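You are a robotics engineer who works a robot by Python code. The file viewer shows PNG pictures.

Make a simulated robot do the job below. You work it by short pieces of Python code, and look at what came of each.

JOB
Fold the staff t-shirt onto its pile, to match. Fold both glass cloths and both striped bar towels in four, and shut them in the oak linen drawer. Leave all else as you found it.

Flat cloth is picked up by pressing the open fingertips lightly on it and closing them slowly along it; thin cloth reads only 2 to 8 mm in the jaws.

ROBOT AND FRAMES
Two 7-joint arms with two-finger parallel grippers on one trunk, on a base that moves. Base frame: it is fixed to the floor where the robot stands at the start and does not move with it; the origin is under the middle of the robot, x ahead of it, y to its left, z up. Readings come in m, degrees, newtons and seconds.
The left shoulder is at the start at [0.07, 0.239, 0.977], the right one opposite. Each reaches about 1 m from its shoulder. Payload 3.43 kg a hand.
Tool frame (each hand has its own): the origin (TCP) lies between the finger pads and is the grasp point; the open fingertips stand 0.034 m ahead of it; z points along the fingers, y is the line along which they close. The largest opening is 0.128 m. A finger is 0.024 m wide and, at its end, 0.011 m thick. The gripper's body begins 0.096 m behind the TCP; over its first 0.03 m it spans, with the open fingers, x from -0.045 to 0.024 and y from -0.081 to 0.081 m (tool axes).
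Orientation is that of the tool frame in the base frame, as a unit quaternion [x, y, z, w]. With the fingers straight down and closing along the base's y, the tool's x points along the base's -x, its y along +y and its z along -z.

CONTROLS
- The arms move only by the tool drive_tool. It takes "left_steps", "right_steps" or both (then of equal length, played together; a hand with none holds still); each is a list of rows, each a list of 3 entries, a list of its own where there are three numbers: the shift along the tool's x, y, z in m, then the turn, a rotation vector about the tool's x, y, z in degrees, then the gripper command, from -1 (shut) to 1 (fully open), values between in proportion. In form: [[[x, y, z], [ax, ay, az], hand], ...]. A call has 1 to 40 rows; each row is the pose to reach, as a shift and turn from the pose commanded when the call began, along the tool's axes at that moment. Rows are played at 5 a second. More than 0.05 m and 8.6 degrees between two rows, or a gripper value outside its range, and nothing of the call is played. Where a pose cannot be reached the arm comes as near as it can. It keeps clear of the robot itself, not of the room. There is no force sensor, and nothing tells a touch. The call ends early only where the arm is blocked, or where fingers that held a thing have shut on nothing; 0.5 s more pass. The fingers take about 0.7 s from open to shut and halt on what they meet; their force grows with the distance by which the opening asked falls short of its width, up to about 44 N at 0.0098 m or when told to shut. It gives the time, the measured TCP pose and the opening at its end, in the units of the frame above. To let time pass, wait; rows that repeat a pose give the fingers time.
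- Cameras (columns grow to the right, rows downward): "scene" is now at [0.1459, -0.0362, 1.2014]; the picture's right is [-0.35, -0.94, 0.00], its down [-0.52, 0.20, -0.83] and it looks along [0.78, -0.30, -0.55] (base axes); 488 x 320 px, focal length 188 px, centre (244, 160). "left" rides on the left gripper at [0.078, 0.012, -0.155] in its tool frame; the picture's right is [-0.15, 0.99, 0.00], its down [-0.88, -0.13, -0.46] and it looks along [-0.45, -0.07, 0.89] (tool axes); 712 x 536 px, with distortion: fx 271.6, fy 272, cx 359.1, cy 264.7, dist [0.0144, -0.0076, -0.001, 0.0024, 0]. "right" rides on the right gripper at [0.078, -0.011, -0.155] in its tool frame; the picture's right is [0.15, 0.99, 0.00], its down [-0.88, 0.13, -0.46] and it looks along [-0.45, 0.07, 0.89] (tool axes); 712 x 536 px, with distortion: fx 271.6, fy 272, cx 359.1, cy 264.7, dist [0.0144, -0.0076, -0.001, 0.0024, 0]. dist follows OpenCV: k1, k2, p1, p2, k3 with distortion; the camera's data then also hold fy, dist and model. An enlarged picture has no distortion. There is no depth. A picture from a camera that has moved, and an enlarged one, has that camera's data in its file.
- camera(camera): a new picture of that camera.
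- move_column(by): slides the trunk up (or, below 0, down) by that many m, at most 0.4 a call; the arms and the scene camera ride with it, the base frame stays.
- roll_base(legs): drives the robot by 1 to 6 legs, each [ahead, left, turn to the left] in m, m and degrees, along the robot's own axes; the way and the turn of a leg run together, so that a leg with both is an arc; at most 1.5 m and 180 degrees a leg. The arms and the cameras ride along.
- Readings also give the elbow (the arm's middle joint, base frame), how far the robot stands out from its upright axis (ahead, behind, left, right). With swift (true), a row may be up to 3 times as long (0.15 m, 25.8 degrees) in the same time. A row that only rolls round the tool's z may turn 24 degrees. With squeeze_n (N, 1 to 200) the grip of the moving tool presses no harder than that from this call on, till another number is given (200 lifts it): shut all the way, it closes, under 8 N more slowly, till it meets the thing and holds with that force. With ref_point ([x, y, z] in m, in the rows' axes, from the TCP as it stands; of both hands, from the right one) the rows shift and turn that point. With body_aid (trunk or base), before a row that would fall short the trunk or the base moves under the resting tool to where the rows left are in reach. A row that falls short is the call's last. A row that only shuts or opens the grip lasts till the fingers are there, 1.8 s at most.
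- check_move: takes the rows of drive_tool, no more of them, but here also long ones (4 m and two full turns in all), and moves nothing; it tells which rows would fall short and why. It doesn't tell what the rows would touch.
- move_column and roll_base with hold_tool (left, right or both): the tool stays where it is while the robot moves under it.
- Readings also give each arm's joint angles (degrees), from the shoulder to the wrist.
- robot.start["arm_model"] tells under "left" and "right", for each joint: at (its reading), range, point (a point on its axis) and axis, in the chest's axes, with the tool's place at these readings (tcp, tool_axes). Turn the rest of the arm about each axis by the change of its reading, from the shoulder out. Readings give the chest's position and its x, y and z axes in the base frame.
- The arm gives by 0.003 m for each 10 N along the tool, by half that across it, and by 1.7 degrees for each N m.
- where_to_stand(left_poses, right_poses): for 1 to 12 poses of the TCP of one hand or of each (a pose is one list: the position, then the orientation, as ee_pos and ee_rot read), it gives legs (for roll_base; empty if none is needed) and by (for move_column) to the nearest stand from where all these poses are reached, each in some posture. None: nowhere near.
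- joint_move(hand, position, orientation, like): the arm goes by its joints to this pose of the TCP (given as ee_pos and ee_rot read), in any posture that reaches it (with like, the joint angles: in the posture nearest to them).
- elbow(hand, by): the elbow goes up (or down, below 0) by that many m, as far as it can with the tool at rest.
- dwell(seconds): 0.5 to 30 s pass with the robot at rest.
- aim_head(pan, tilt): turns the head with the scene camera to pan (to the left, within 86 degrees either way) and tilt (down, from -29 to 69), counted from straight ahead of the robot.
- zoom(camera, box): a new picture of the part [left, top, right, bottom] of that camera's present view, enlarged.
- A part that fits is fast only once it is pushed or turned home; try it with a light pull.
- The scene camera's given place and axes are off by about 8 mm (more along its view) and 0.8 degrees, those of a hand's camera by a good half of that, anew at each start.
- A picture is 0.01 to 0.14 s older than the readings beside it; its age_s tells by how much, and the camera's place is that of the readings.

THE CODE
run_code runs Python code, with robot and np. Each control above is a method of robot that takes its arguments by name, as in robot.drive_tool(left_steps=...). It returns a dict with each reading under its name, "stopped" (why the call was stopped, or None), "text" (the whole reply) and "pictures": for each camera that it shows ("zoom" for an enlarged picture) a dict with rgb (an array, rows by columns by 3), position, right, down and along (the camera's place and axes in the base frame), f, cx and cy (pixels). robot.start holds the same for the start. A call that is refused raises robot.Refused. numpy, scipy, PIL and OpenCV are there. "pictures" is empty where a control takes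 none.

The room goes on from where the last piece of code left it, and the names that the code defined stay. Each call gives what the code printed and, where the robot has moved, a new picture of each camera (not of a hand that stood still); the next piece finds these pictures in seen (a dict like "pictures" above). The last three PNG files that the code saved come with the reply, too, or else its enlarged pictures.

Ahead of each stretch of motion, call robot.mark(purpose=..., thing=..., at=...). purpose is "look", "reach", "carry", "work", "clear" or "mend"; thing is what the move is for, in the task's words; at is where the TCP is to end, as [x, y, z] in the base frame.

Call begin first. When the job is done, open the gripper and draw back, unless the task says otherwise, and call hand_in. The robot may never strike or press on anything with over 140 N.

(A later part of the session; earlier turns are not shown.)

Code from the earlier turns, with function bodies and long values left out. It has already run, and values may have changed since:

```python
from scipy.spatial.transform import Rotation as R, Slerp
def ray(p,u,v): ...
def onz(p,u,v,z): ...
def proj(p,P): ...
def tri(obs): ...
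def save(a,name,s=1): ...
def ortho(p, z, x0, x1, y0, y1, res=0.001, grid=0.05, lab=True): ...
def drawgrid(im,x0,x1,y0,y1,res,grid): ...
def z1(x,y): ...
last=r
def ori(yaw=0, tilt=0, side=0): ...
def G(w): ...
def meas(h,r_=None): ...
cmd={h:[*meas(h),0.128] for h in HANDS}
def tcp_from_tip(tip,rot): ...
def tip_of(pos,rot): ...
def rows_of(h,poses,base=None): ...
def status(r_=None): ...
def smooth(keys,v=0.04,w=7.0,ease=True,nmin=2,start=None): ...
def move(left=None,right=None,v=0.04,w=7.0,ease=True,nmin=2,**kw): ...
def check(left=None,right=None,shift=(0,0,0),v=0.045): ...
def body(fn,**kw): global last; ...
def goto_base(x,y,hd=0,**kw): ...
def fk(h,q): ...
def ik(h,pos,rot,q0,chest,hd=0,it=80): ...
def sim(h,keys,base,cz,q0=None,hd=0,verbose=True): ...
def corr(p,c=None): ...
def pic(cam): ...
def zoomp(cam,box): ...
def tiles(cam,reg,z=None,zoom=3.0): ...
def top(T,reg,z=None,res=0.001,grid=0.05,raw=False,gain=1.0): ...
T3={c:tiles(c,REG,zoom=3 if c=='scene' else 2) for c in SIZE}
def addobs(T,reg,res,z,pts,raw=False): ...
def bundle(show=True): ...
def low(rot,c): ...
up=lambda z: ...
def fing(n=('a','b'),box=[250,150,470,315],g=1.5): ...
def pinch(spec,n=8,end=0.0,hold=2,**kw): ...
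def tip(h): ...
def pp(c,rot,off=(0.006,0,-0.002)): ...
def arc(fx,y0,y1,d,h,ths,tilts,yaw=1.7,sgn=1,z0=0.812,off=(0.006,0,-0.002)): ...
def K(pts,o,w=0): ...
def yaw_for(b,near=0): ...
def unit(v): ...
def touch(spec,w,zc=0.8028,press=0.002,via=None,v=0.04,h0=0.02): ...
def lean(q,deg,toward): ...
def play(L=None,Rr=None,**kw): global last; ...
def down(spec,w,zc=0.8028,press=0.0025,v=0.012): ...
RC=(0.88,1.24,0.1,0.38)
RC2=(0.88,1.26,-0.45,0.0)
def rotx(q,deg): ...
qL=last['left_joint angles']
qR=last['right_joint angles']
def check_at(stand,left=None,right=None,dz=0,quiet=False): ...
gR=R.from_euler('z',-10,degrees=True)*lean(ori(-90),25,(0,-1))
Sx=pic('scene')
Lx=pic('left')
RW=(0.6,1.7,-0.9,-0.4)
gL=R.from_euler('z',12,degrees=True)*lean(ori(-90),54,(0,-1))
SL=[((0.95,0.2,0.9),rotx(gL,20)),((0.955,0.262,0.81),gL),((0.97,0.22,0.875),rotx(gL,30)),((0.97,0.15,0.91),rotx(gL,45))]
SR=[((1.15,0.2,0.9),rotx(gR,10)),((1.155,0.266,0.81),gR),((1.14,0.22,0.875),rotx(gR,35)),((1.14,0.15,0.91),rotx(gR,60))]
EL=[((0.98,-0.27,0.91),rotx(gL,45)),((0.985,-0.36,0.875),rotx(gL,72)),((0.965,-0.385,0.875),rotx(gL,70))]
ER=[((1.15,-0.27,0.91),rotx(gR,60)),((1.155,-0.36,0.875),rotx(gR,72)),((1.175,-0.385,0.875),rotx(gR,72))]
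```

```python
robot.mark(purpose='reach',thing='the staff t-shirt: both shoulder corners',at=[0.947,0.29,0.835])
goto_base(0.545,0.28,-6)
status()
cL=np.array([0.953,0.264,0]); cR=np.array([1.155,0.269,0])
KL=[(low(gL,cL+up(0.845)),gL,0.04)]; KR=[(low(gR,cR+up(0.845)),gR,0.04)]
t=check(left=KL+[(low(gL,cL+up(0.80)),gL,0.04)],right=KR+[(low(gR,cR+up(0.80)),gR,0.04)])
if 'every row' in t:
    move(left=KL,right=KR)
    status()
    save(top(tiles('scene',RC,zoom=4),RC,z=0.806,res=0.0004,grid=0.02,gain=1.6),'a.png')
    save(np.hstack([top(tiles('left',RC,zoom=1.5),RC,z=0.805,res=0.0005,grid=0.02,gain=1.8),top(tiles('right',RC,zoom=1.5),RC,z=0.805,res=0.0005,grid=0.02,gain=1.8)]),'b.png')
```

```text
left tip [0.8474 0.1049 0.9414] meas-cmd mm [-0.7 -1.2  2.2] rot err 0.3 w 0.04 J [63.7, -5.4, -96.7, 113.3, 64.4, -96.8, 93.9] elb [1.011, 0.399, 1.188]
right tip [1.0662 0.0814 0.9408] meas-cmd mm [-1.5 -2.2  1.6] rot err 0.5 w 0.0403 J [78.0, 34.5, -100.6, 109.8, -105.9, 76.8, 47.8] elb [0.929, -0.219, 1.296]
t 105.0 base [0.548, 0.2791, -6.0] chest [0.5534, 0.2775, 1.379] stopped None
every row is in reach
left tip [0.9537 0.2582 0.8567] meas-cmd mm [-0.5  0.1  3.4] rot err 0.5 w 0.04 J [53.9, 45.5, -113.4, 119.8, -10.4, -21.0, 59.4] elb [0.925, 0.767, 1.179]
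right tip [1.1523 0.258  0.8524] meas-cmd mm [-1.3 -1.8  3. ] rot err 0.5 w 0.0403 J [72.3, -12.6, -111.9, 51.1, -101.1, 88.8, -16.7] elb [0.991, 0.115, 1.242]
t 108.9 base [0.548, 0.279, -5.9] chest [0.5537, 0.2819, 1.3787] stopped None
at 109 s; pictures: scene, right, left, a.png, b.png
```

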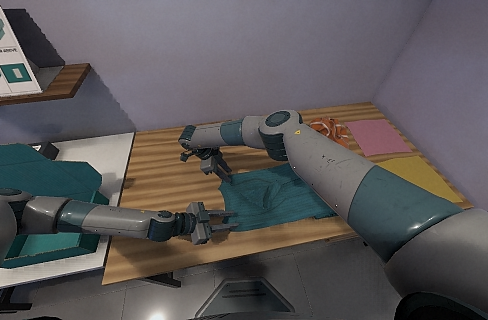

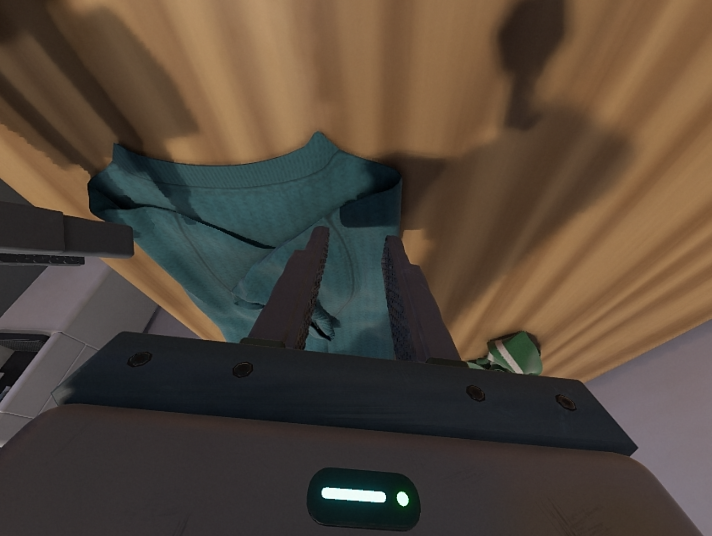

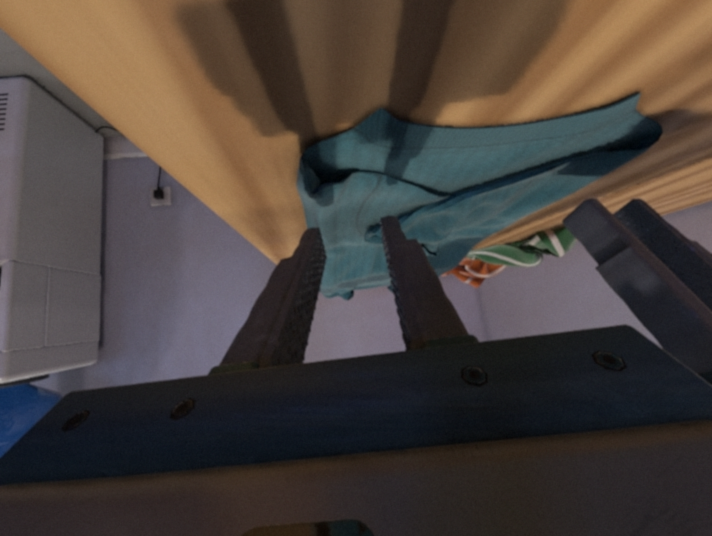

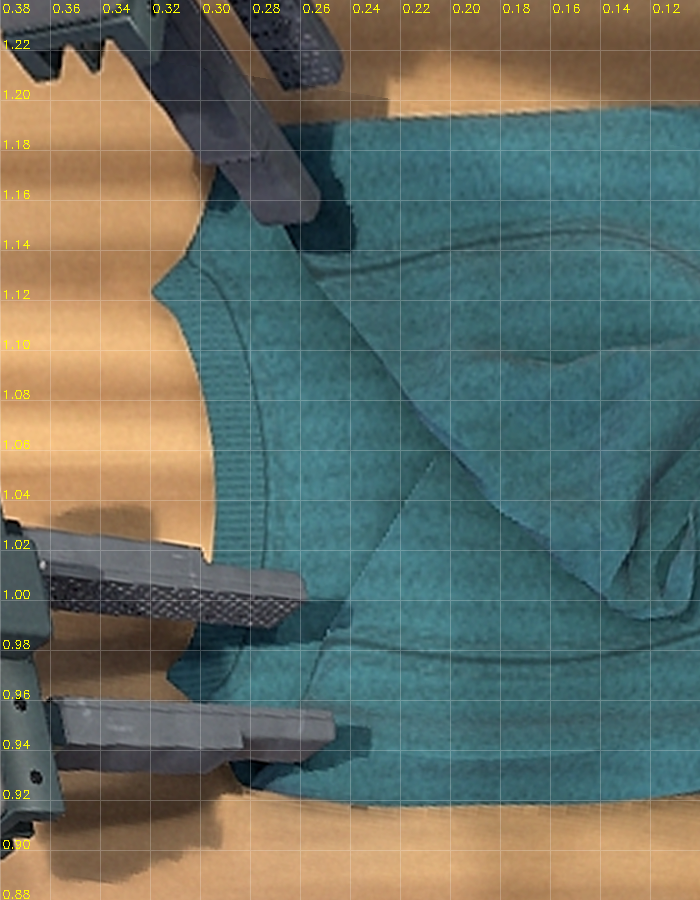

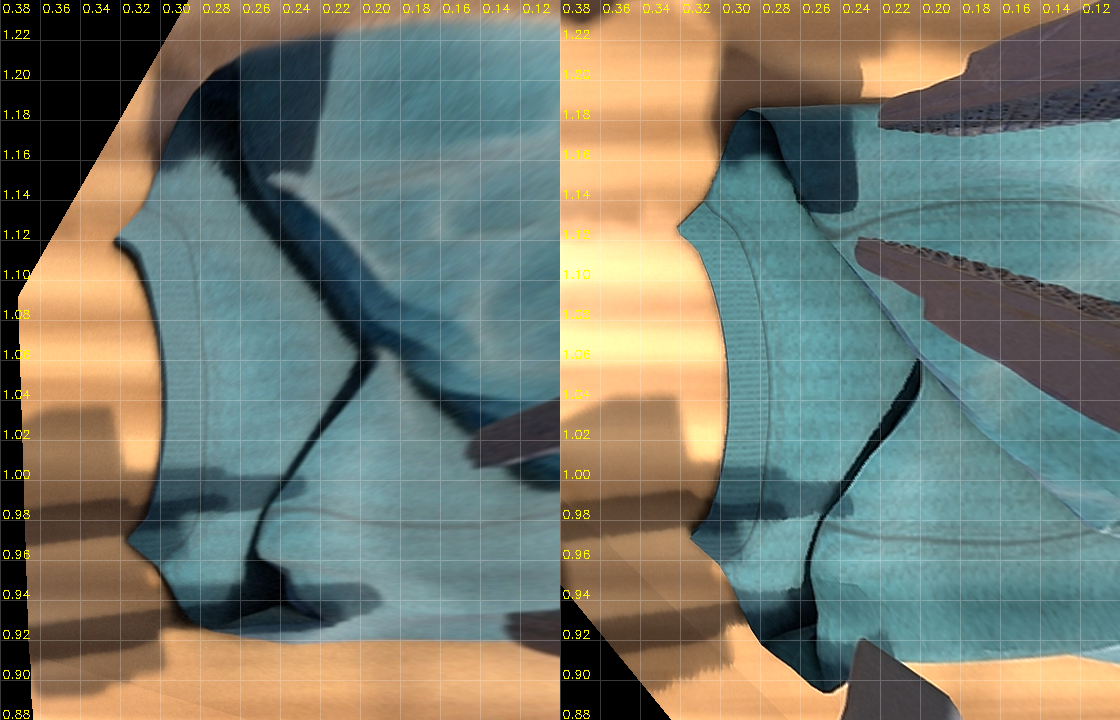

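```python
cL=np.array([0.954,0.262,0]); cR=np.array([1.155,0.266,0])
down({'left':(cL,gL),'right':(cR,gR)},0.042,zc=0.8038)
robot.mark(purpose='work',thing='the staff t-shirt: fold the collar half over onto the pile',at=[0.98,-0.37,0.9])
yL=gL.apply([0,1,0]); yL=yL*np.sign(yL[0]); yR=gR.apply([0,1,0]); yR=-yR*np.sign(yR[0])
pinch({'left':0.013*yL,'right':0.013*yR},n=8,hold=3)
print(last['left_gripper_width'],last['right_gripper_width'],tip('left'),tip('right'))
tL=tip('left'); tR=tip('right')
move(left=[(tL+[0,-0.012,0.04],rotx(gL,6),0)],right=[(tR+[0,-0.012,0.043],rotx(gR,8),0)],v=0.015)
status(); fing(box=[200,110,520,350],g=1.8)
save(np.clip(zoomp('scene',[190,150,290,240])['rgb']*1.8,0,255),'c.png',2)
```

```text
left give mm 2.9 tip [0.9537 0.2557 0.8129] w 0.04
right give mm 3.0 tip [1.1521 0.256  0.8088] w 0.0402
0.0062 0.0028 [0.968  0.2587 0.8064] [1.1405 0.2589 0.8027]
left tip [0.9672 0.247  0.8492] meas-cmd mm [-0.7  0.3  2.9] rot err 0.4 w 0.0028 J [61.8, 39.8, -120.5, 119.6, -4.5, -27.5, 60.6] elb [0.967, 0.73, 1.201]
right tip [1.1395 0.2458 0.8487] meas-cmd mm [-1.3 -1.   3. ] rot err 0.5 w 0.0027 J [73.3, -4.2, -109.6, 63.9, -101.1, 83.4, -13.1] elb [0.9999, 0.054, 1.247]
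t 114.6 base [0.548, 0.2791, -5.9] chest [0.5539, 0.2818, 1.3794] stopped None
at 115 s; pictures: scene, right, left, a.png, b.png, c.png
```

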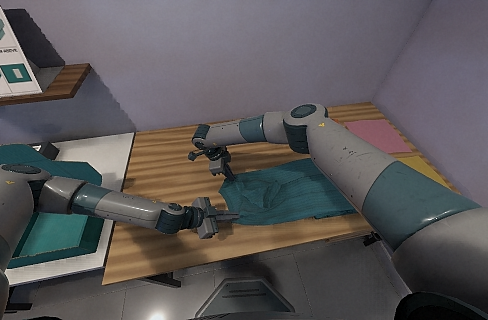

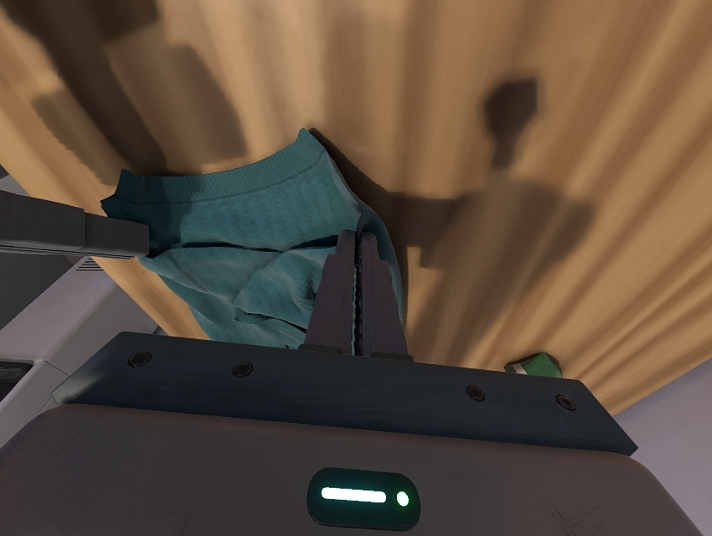

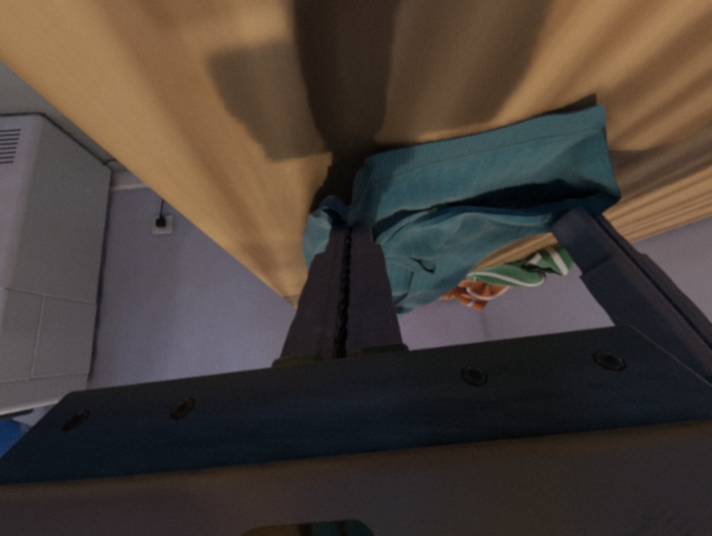

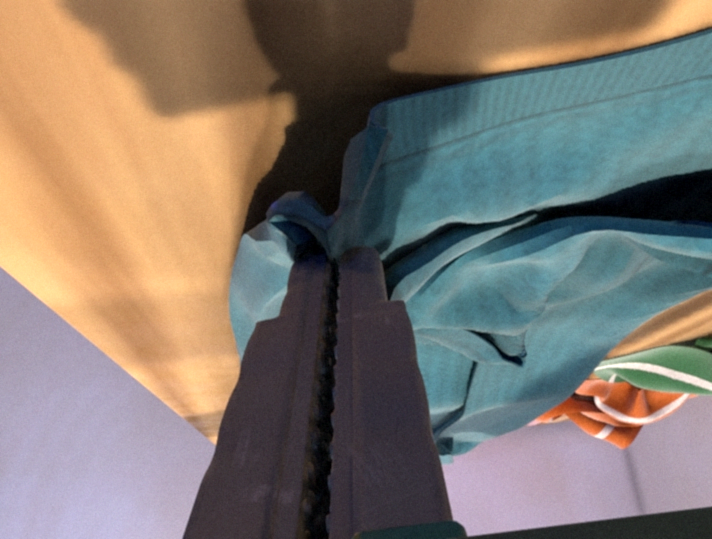

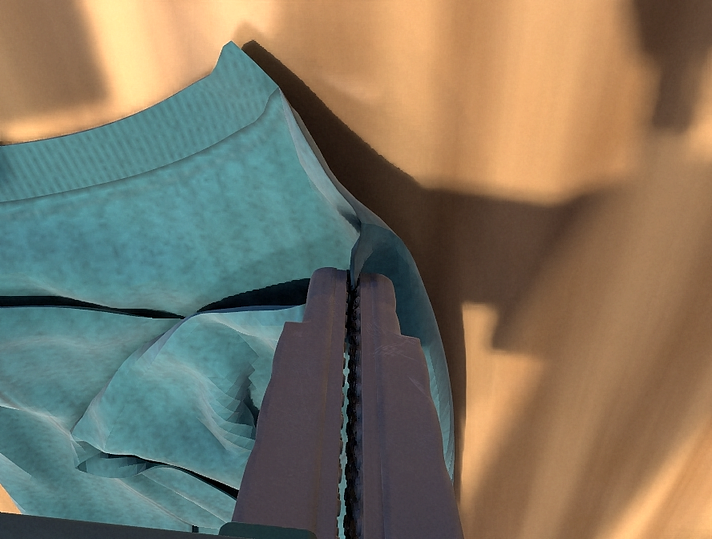

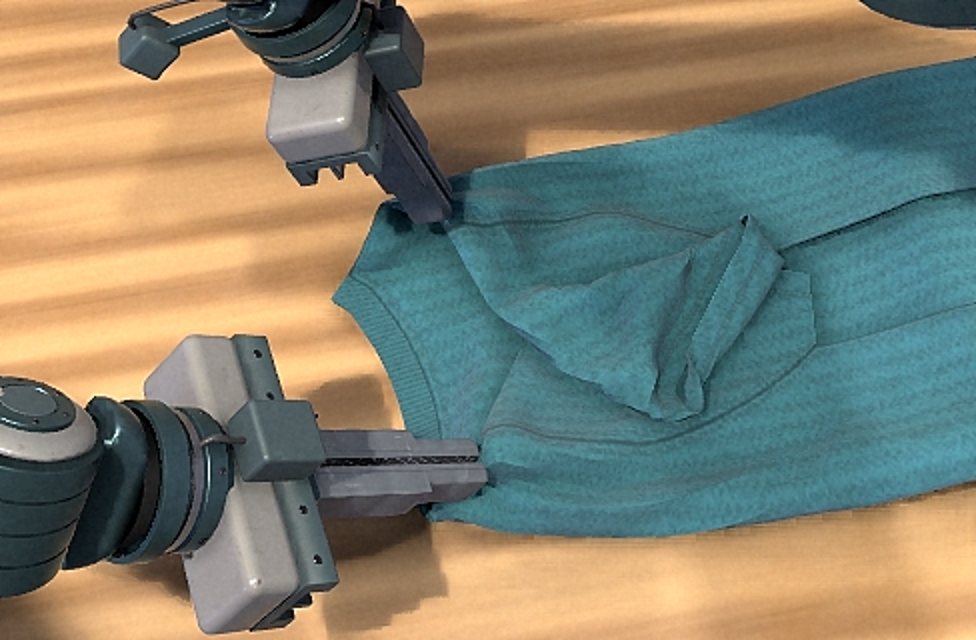

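```python
move(left=[((0.958,0.215,0.89),rotx(gL,25),0)],right=[((1.168,0.218,0.89),rotx(gR,30),0)],v=0.02)
status(); fing(box=[130,60,590,400],g=1.8)
save(np.clip(zoomp('scene',[190,150,290,240])['rgb']*1.8,0,255),'c.png',2)
```

```text
left tip [0.9574 0.2147 0.8927] meas-cmd mm [-0.5 -0.5  2.8] rot err 0.6 w 0.0027 J [79.6, 21.7, -127.8, 128.1, 23.2, -51.6, 60.2] elb [1.053, 0.602, 1.286]
right tip [1.1667 0.2156 0.8935] meas-cmd mm [-1.4 -2.5  3.5] rot err 0.3 w 0.0027 J [74.7, 12.9, -99.4, 76.0, -95.4, 71.5, -23.4] elb [0.991, -0.073, 1.262]
t 116.4 base [0.548, 0.279, -5.9] chest [0.5542, 0.2803, 1.3793] stopped None
at 117 s; pictures: scene, right, left, a.png, b.png, c.png
```

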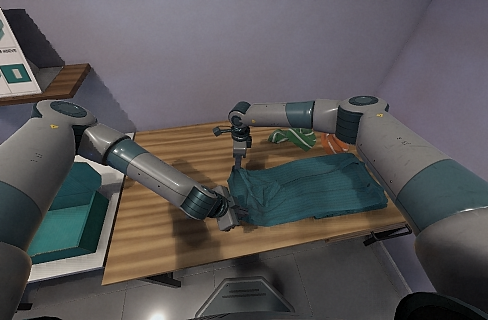

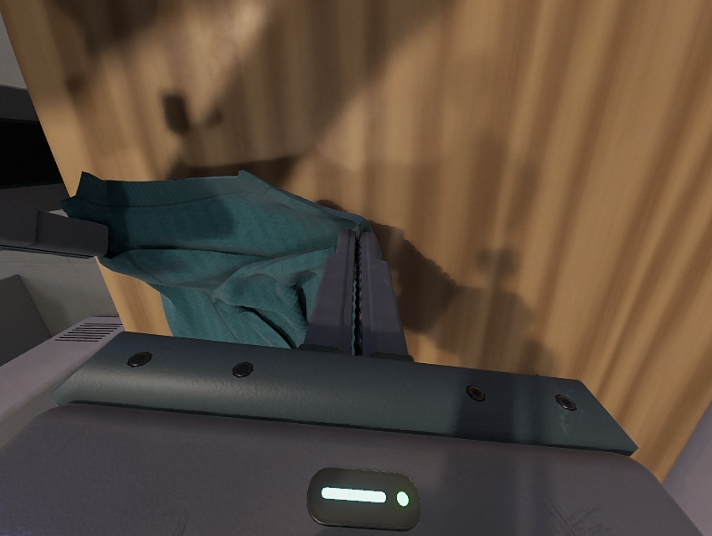

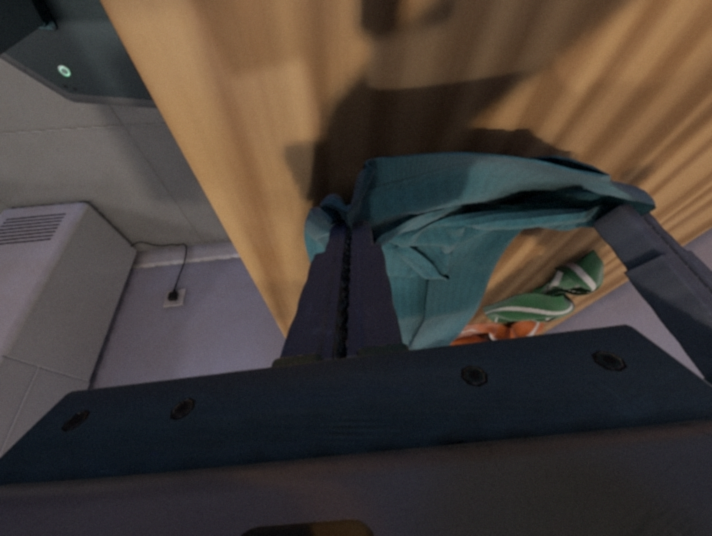

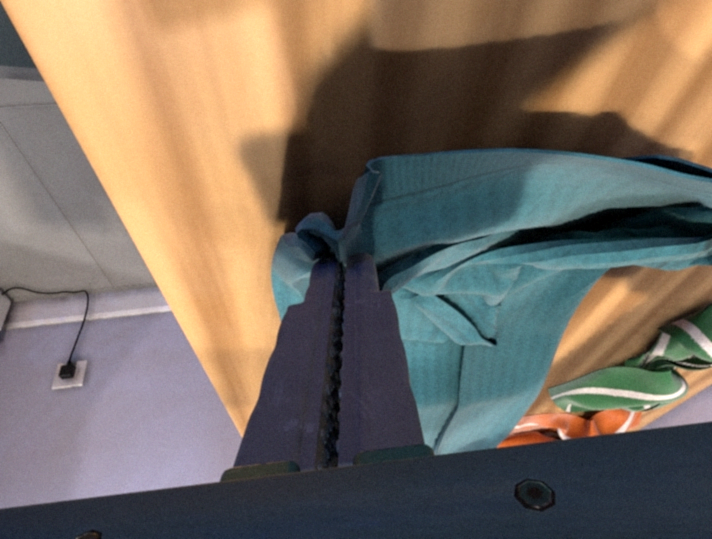

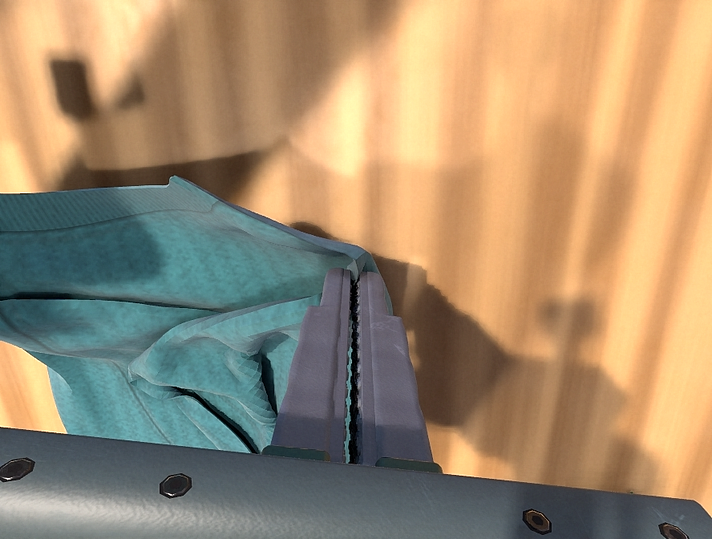

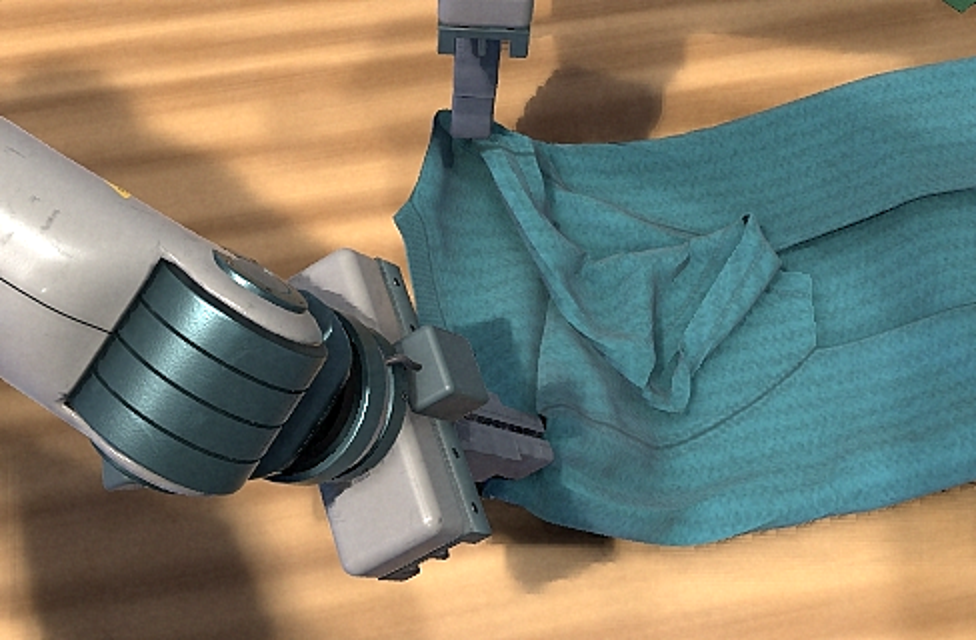

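```python
KL=[((0.953,0.15,0.925),rotx(gL,48),0)]; KR=[((1.174,0.155,0.925),rotx(gR,60),0)]
t=check(left=KL,right=KR)
if 'every row' in t:
    move(left=KL,right=KR,v=0.02)
    goto_base(0.548+0.004,0.279-0.20,-5.9)
    status(); fing(box=[130,60,590,400],g=1.8)
    save(np.clip(zoomp('scene',[190,140,340,240])['rgb']*1.8,0,255),'c.png',2)
```

```text
every row is in reach
left tip [ 0.9561 -0.0533  0.9267] meas-cmd mm [ 0.  -0.9  1.6] rot err 0.2 w 0.0027 J [92.3, -3.9, -124.3, 116.7, 62.9, -61.6, 54.0] elb [1.064, 0.209, 1.377]
right tip [ 1.1756 -0.0494  0.9275] meas-cmd mm [-2.3 -2.1  2.6] rot err 0.7 w 0.0027 J [65.4, 31.4, -83.7, 78.4, -76.4, 61.3, -52.8] elb [0.922, -0.398, 1.223]
t 121.7 base [0.555, 0.0814, -6.3] chest [0.5573, 0.0749, 1.3785] stopped None
at 122 s; pictures: scene, right, left, a.png, b.png, c.png
```

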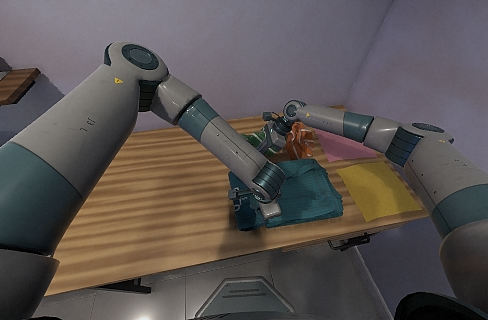

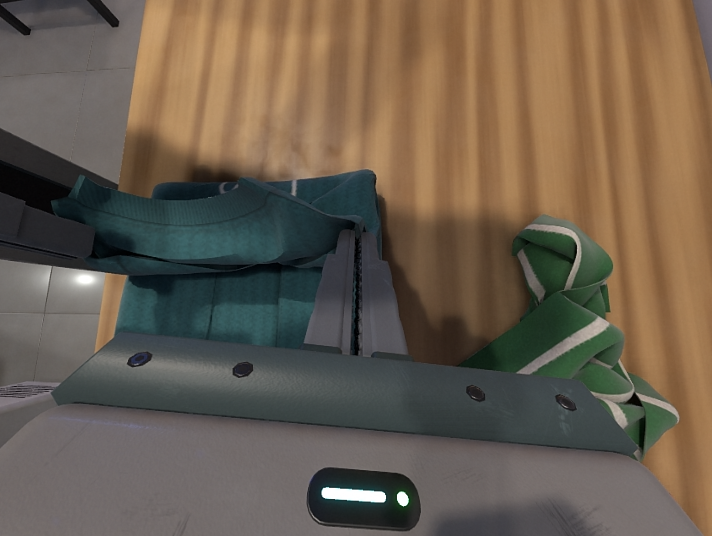

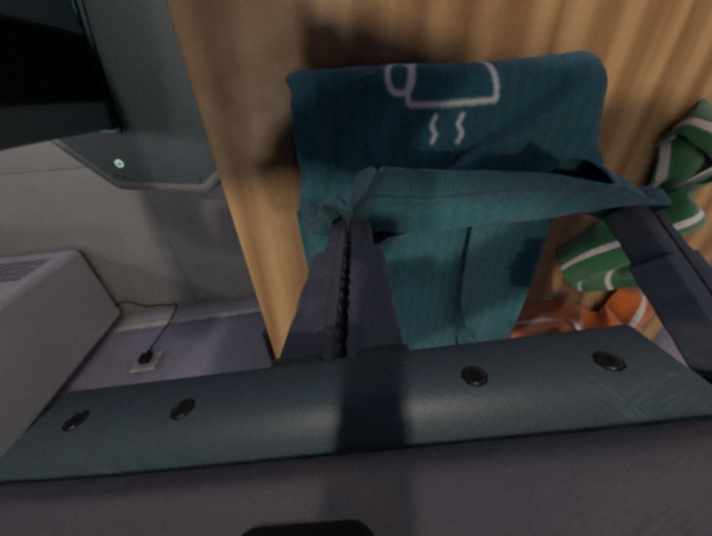

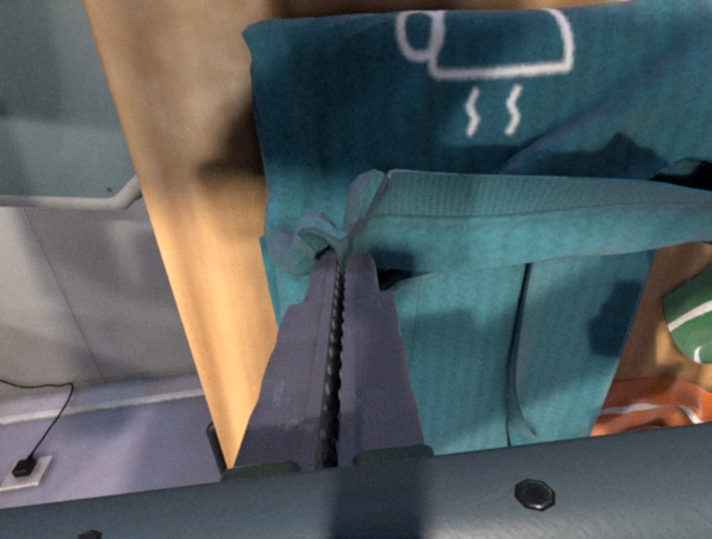

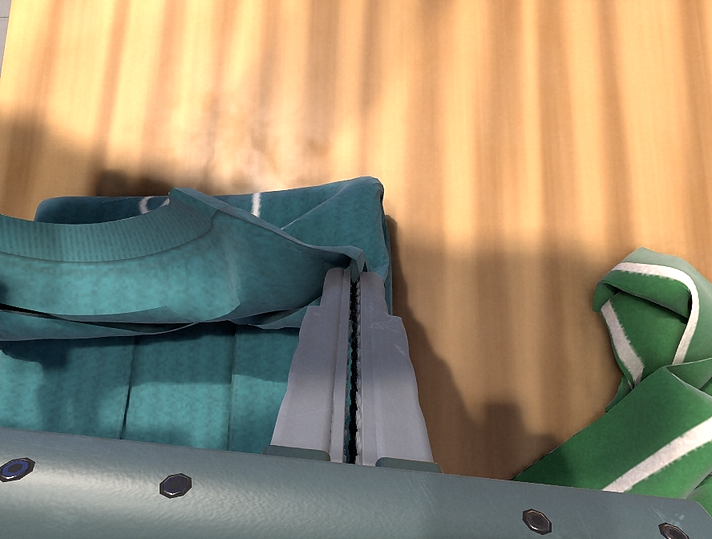

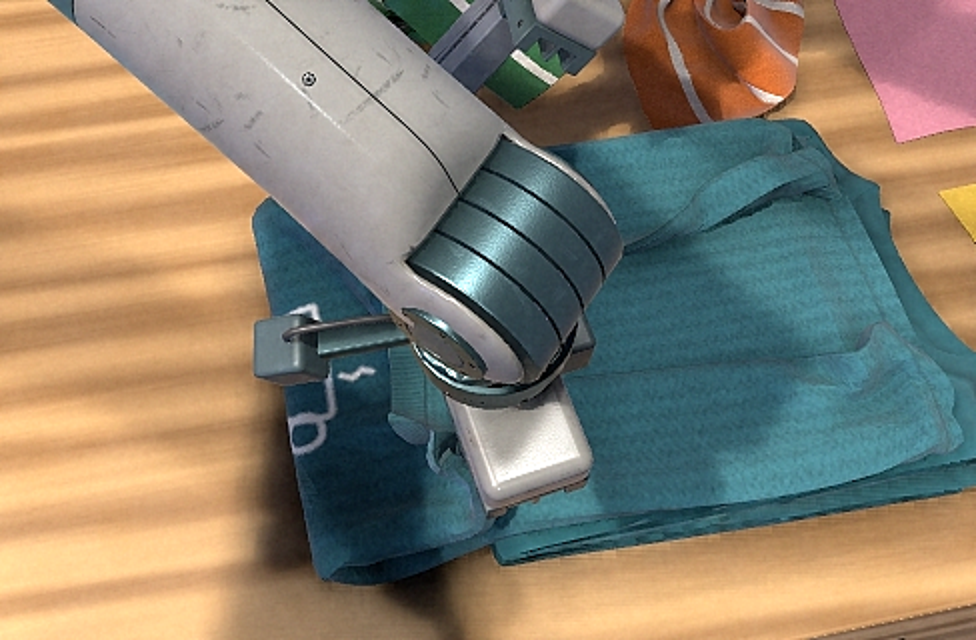

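```python
E=(0.558,-0.15,-6.3)
EL=[((0.958,-0.285,0.925),rotx(gL,48)),((0.96,-0.335,0.885),rotx(gL,72)),((0.945,-0.365,0.885),rotx(gL,68))]
ER=[((1.178,-0.28,0.925),rotx(gR,60)),((1.18,-0.33,0.885),rotx(gR,75)),((1.195,-0.36,0.885),rotx(gR,75))]
check_at(E,EL,ER); _=sim('right',ER,E[:2],1.378,hd=E[2])
goto_base(*E)
status(); print(last['stands out'])
fing(box=[130,20,590,360],g=1.8)
RP=(0.84,1.3,-0.48,0.1)
save(top(tiles('scene',RP,zoom=3),RP,z=0.845,res=0.0006,grid=0.05,gain=1.6),'c.png')
```

```text
(0.558, -0.15, -6.3) every row is in reach
right [ 1.178 -0.28   0.925] err 0.000 [ 65.  31. -84.  78. -76.  62. -53.] elb [ 0.93 -0.63  1.22]
right [ 1.18  -0.33   0.885] err 0.000 [ 55.  32. -75.  62. -60.  66. -80.] elb [ 0.9  -0.63  1.17]
right [ 1.195 -0.36   0.885] err 0.000 [ 56.  31. -74.  55. -59.  70. -85.] elb [ 0.9  -0.63  1.17]
left tip [ 0.9598 -0.2852  0.9269] meas-cmd mm [ 0.  -0.9  1.6] rot err 0.2 w 0.0027 J [92.2, -3.9, -124.3, 116.6, 63.0, -61.7, 54.0] elb [1.068, -0.023, 1.377]
right tip [ 1.1796 -0.2818  0.9273] meas-cmd mm [-2.3 -2.1  2.6] rot err 0.7 w 0.0027 J [65.4, 31.4, -83.7, 78.3, -76.3, 61.3, -52.9] elb [0.926, -0.6299, 1.223]
t 124.6 base [0.554, -0.1523, -6.4] chest [0.5614, -0.1559, 1.3785] stopped None
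[0.73, 0.3, 0.3, 0.52]
at 125 s; pictures: scene, right, left, a.png, b.png, c.png
```

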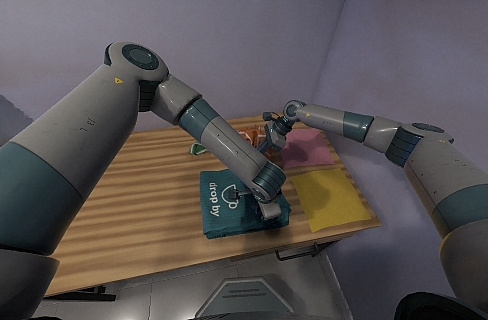

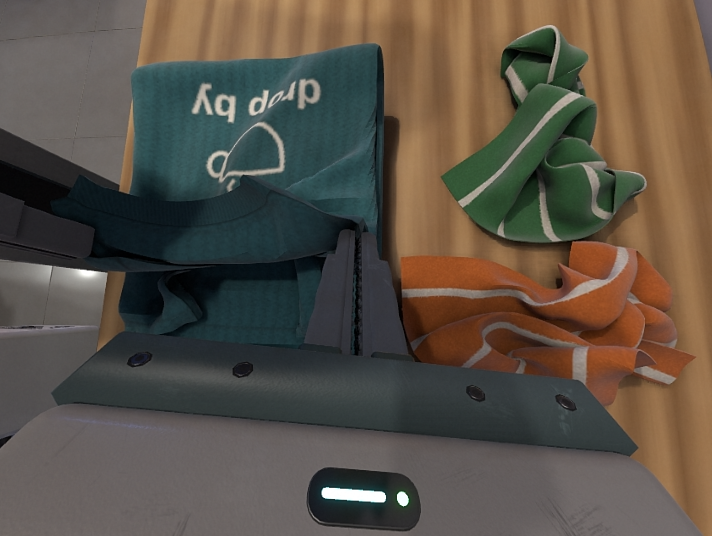

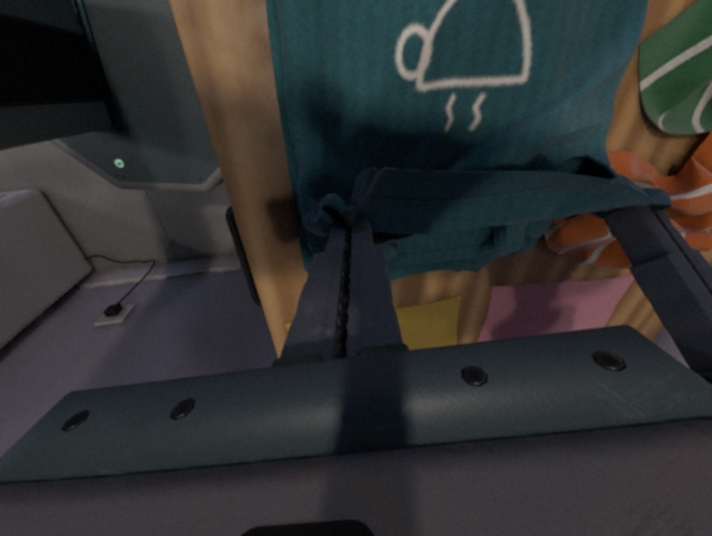

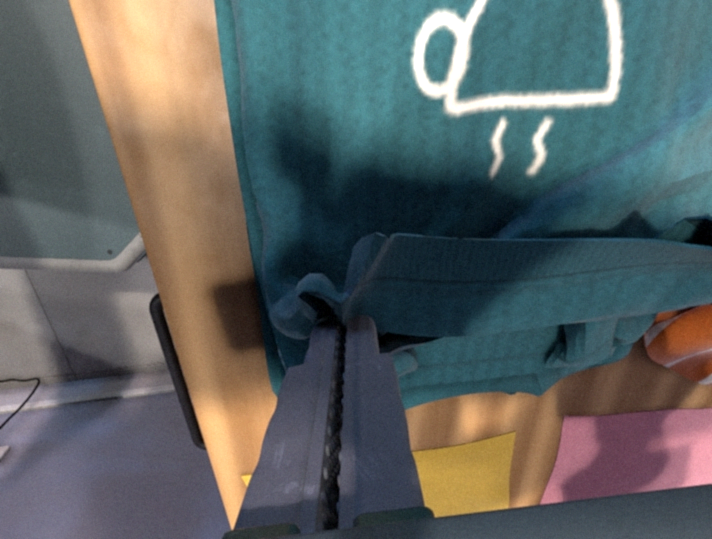

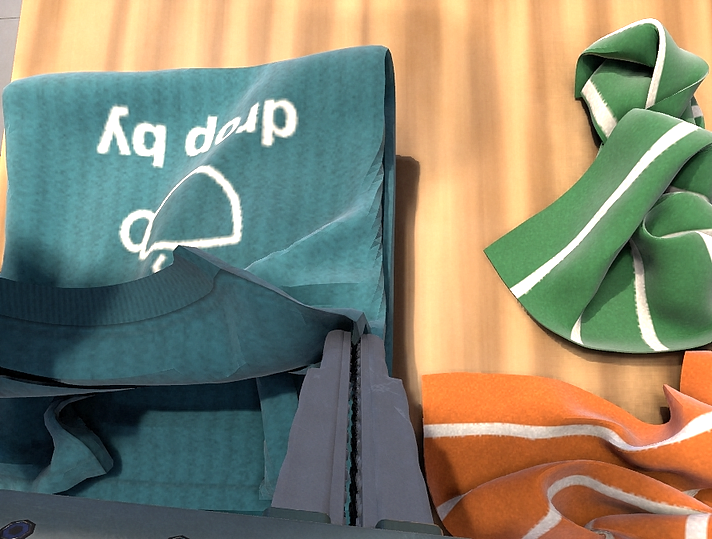

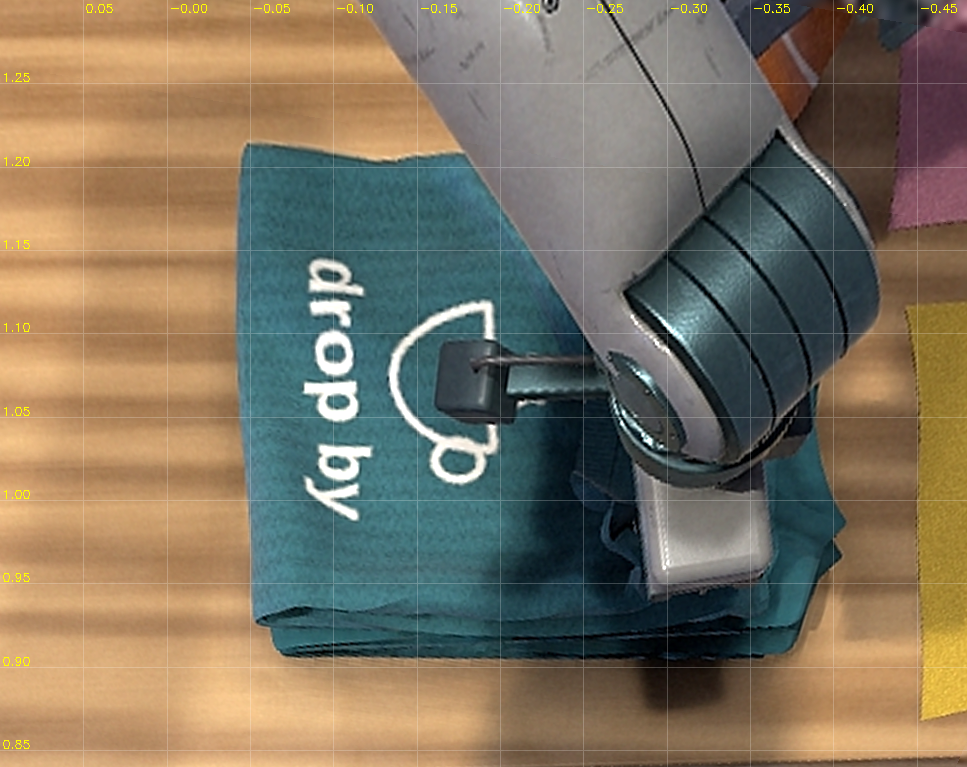

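```python
best=None
for aL,aR in ((95,88),(88,86),(82,84),(76,80),(72,75)):
    KL=[((0.958,-0.315,0.912),rotx(gL,(48+aL)/2),0),((0.958,-0.338,0.89),rotx(gL,aL),0)]
    KR=[((1.18,-0.31,0.912),rotx(gR,(60+aR)/2),0),((1.182,-0.333,0.89),rotx(gR,aR),0)]
    t=check_at(last['robot x, y, heading'],KL,KR)
    if 'every row' in t: best=(aL,aR); break
print(best)
a_=sim('left',[k[:2] for k in KL],last['robot x, y, heading'][:2],1.378,hd=-6.4); a_=sim('right',[k[:2] for k in KR],last['robot x, y, heading'][:2],1.378,hd=-6.4)
print(a_[-1][2][5])
```

```text
[0.554, -0.1523, -6.4] left hand would fall short: row 2 (row 2: the arm would meet the robot's body; short by 0.024 m and 12.0 degrees; no clear posture reaches the last pose from here; it does with the base -0.071 m ahead and -0.071 to the left; it does with the tool turned by [-1
[0.554, -0.1523, -6.4] left hand would fall short: row 2 (row 2: the arm would meet the robot's body; short by 0.014 m and 7.0 degrees; no clear posture reaches the last pose from here; it does with the base -0.071 m ahead and -0.071 to the left; it does with the tool turned by [-9.
[0.554, -0.1523, -6.4] every row is in reach
(82, 84)
left [ 0.958 -0.315  0.912] err 0.000 [  87.  -15. -122.   98.   80.  -75.   39.] elb [ 1.04 -0.11  1.35]
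left [ 0.958 -0.338  0.89 ] err 0.003 [  66.  -21. -108.   74.   70. -106.   22.] elb [ 0.98 -0.15  1.21]
right [ 1.18  -0.31   0.912] err 0.000 [ 58.  32. -77.  68. -64.  64. -72.] elb [ 0.9  -0.64  1.19]
right [ 1.182 -0.333  0.89 ] err 0.000 [ 52.  29. -70.  52. -53.  72. -91.] elb [ 0.89 -0.62  1.15]
[ 1.2017 -0.5646  1.0273]
at 125 s; pictures: scene
```

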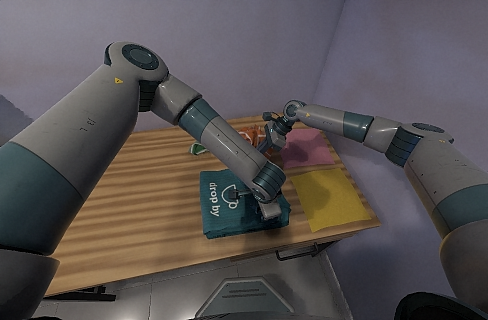

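```python
KL=[((0.958,-0.313,0.912),rotx(gL,64),0),((0.958,-0.334,0.89),rotx(gL,80),0)]
KR=[((1.18,-0.308,0.912),rotx(gR,72),0),((1.182,-0.329,0.89),rotx(gR,84),0)]
move(left=KL,right=KR,v=0.015,w=5)
status(); print(last['stands out'])
fing(box=[130,20,590,360],g=1.8)
save(top(tiles('scene',RP,zoom=3),RP,z=0.845,res=0.0006,grid=0.05,gain=1.6),'c.png')
```

```text
left tip [ 0.9579 -0.3333  0.8925] meas-cmd mm [-0.1  0.6  2.4] rot err 0.4 w 0.0027 J [74.9, -22.6, -116.2, 78.2, 80.0, -96.0, 27.4] elb [0.995, -0.151, 1.265]
right tip [ 1.1805 -0.3297  0.8932] meas-cmd mm [-1.6 -0.7  3.1] rot err 0.6 w 0.0027 J [51.8, 31.0, -68.8, 56.0, -54.1, 70.6, -89.0] elb [0.8849, -0.624, 1.152]
t 127.5 base [0.5541, -0.1521, -6.3] chest [0.561, -0.1557, 1.3791] stopped None
[0.74, 0.3, 0.32, 0.52]
at 128 s; pictures: scene, right, left, a.png, b.png, c.png
```

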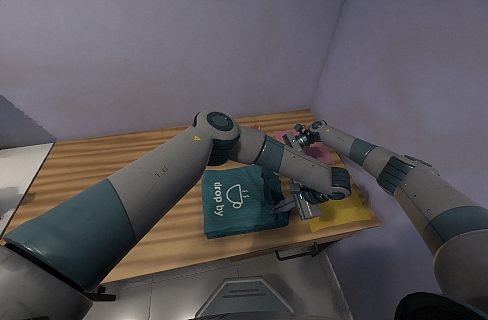

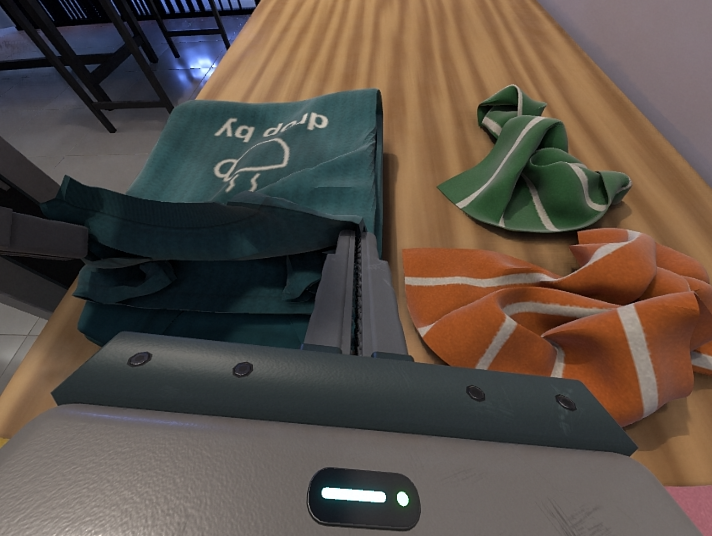

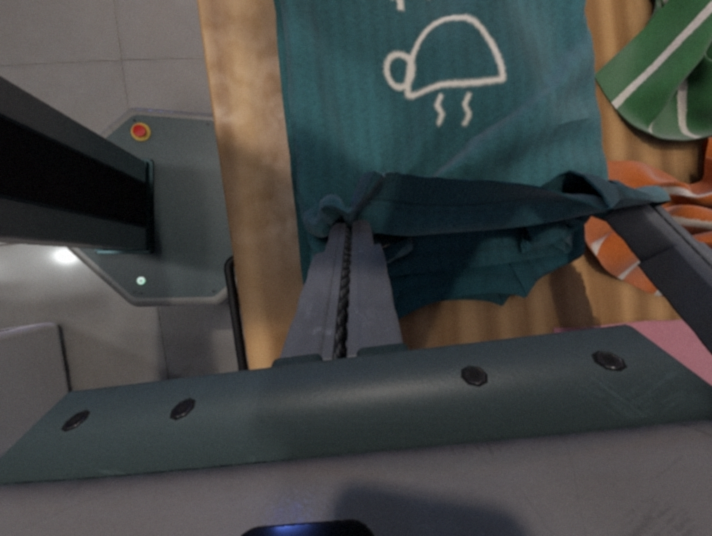

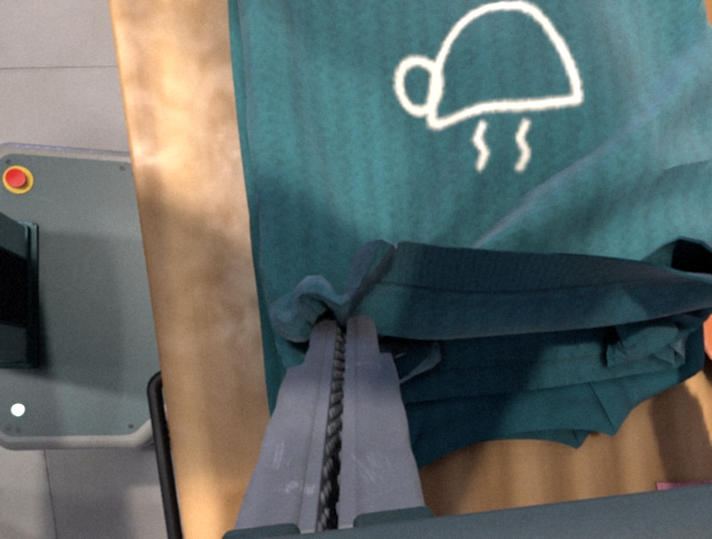

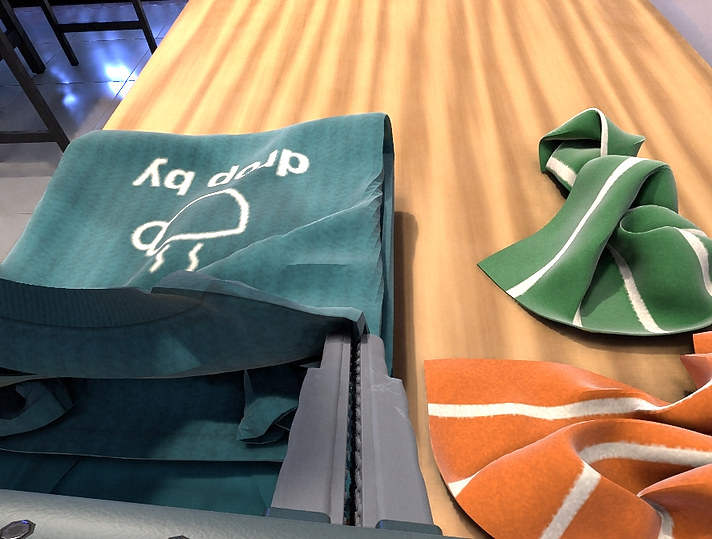

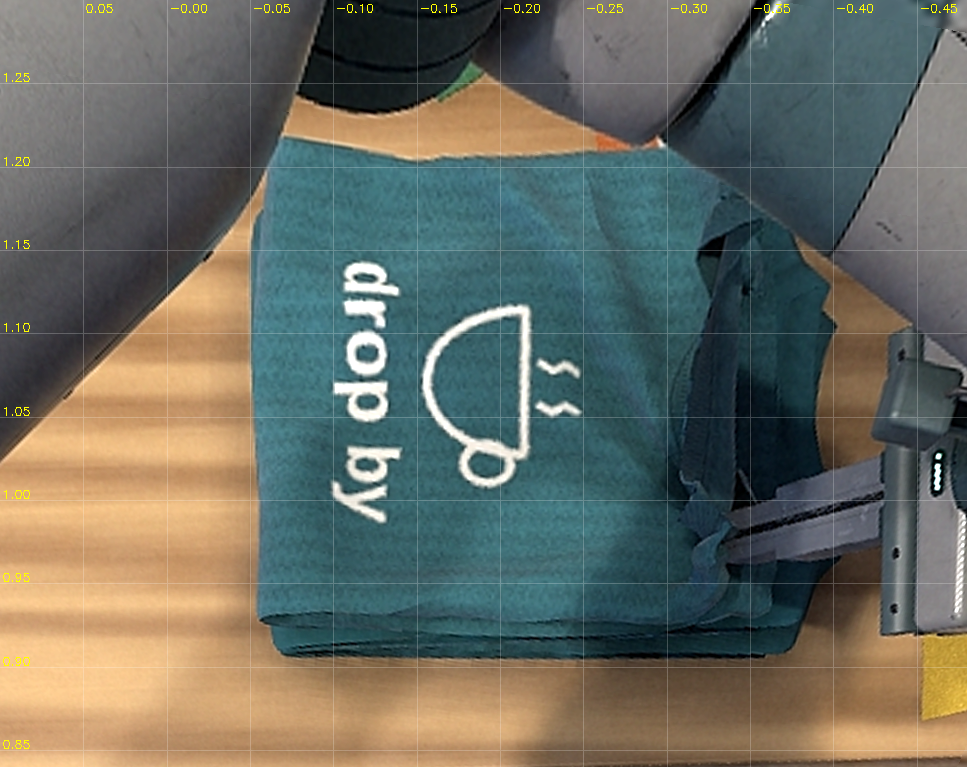

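```python
KL=[((0.950,-0.345,0.886),rotx(gL,76),0.03),((0.94,-0.41,0.895),rotx(gL,58),0.035),((0.93,-0.40,0.96),rotx(gL,54),0.04)]
KR=[((1.188,-0.340,0.886),rotx(gR,84),0.03),((1.195,-0.41,0.90),rotx(gR,70),0.035),((1.19,-0.42,0.97),rotx(gR,45),0.04)]
t=check(left=KL,right=KR)
if 'every row' in t:
    robot.mark(purpose='clear',thing='the staff t-shirt: let go of the collar',at=[0.93,-0.40,0.99])
    P={}
    for h,k in (('left',KL[0]),('right',KR[0])):
        p,q,w=cmd[h]; p1=tcp_from_tip(k[0],k[1]); sl=Slerp([0,1],R.concatenate([q,k[1]])); P[h]=[(p+(p1-p)*f,sl(f),ww) for f,ww in ((0.25,0.012),(0.6,0.024),(1,0.03))]
    play(P['left'],P['right'])
    move(left=KL[1:],right=KR[1:],v=0.03)
    status(); print(last['stands out'])
    save(top(tiles('scene',RP,zoom=3),RP,z=0.845,res=0.0006,grid=0.05,gain=1.6),'c.png')
    fing(box=[130,0,590,340],g=1.8)
```

```text
every row is in reach
left tip [ 0.9306 -0.3995  0.9619] meas-cmd mm [0.5 0.5 1.9] rot err 0.2 w 0.0407 J [76.8, -14.4, -102.7, 99.1, 67.5, -88.8, 39.7] elb [1.029, -0.1, 1.279]
right tip [ 1.188  -0.4216  0.9727] meas-cmd mm [-2.3 -1.6  2.7] rot err 0.7 w 0.0405 J [73.5, 39.3, -85.4, 80.4, -82.5, 73.9, -50.7] elb [0.91, -0.678, 1.282]
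t 131.2 base [0.5541, -0.1521, -6.3] chest [0.5612, -0.1554, 1.3787] stopped None
[0.74, 0.3, 0.31, 0.56]
at 131 s; pictures: scene, right, left, c.png, a.png, b.png
```

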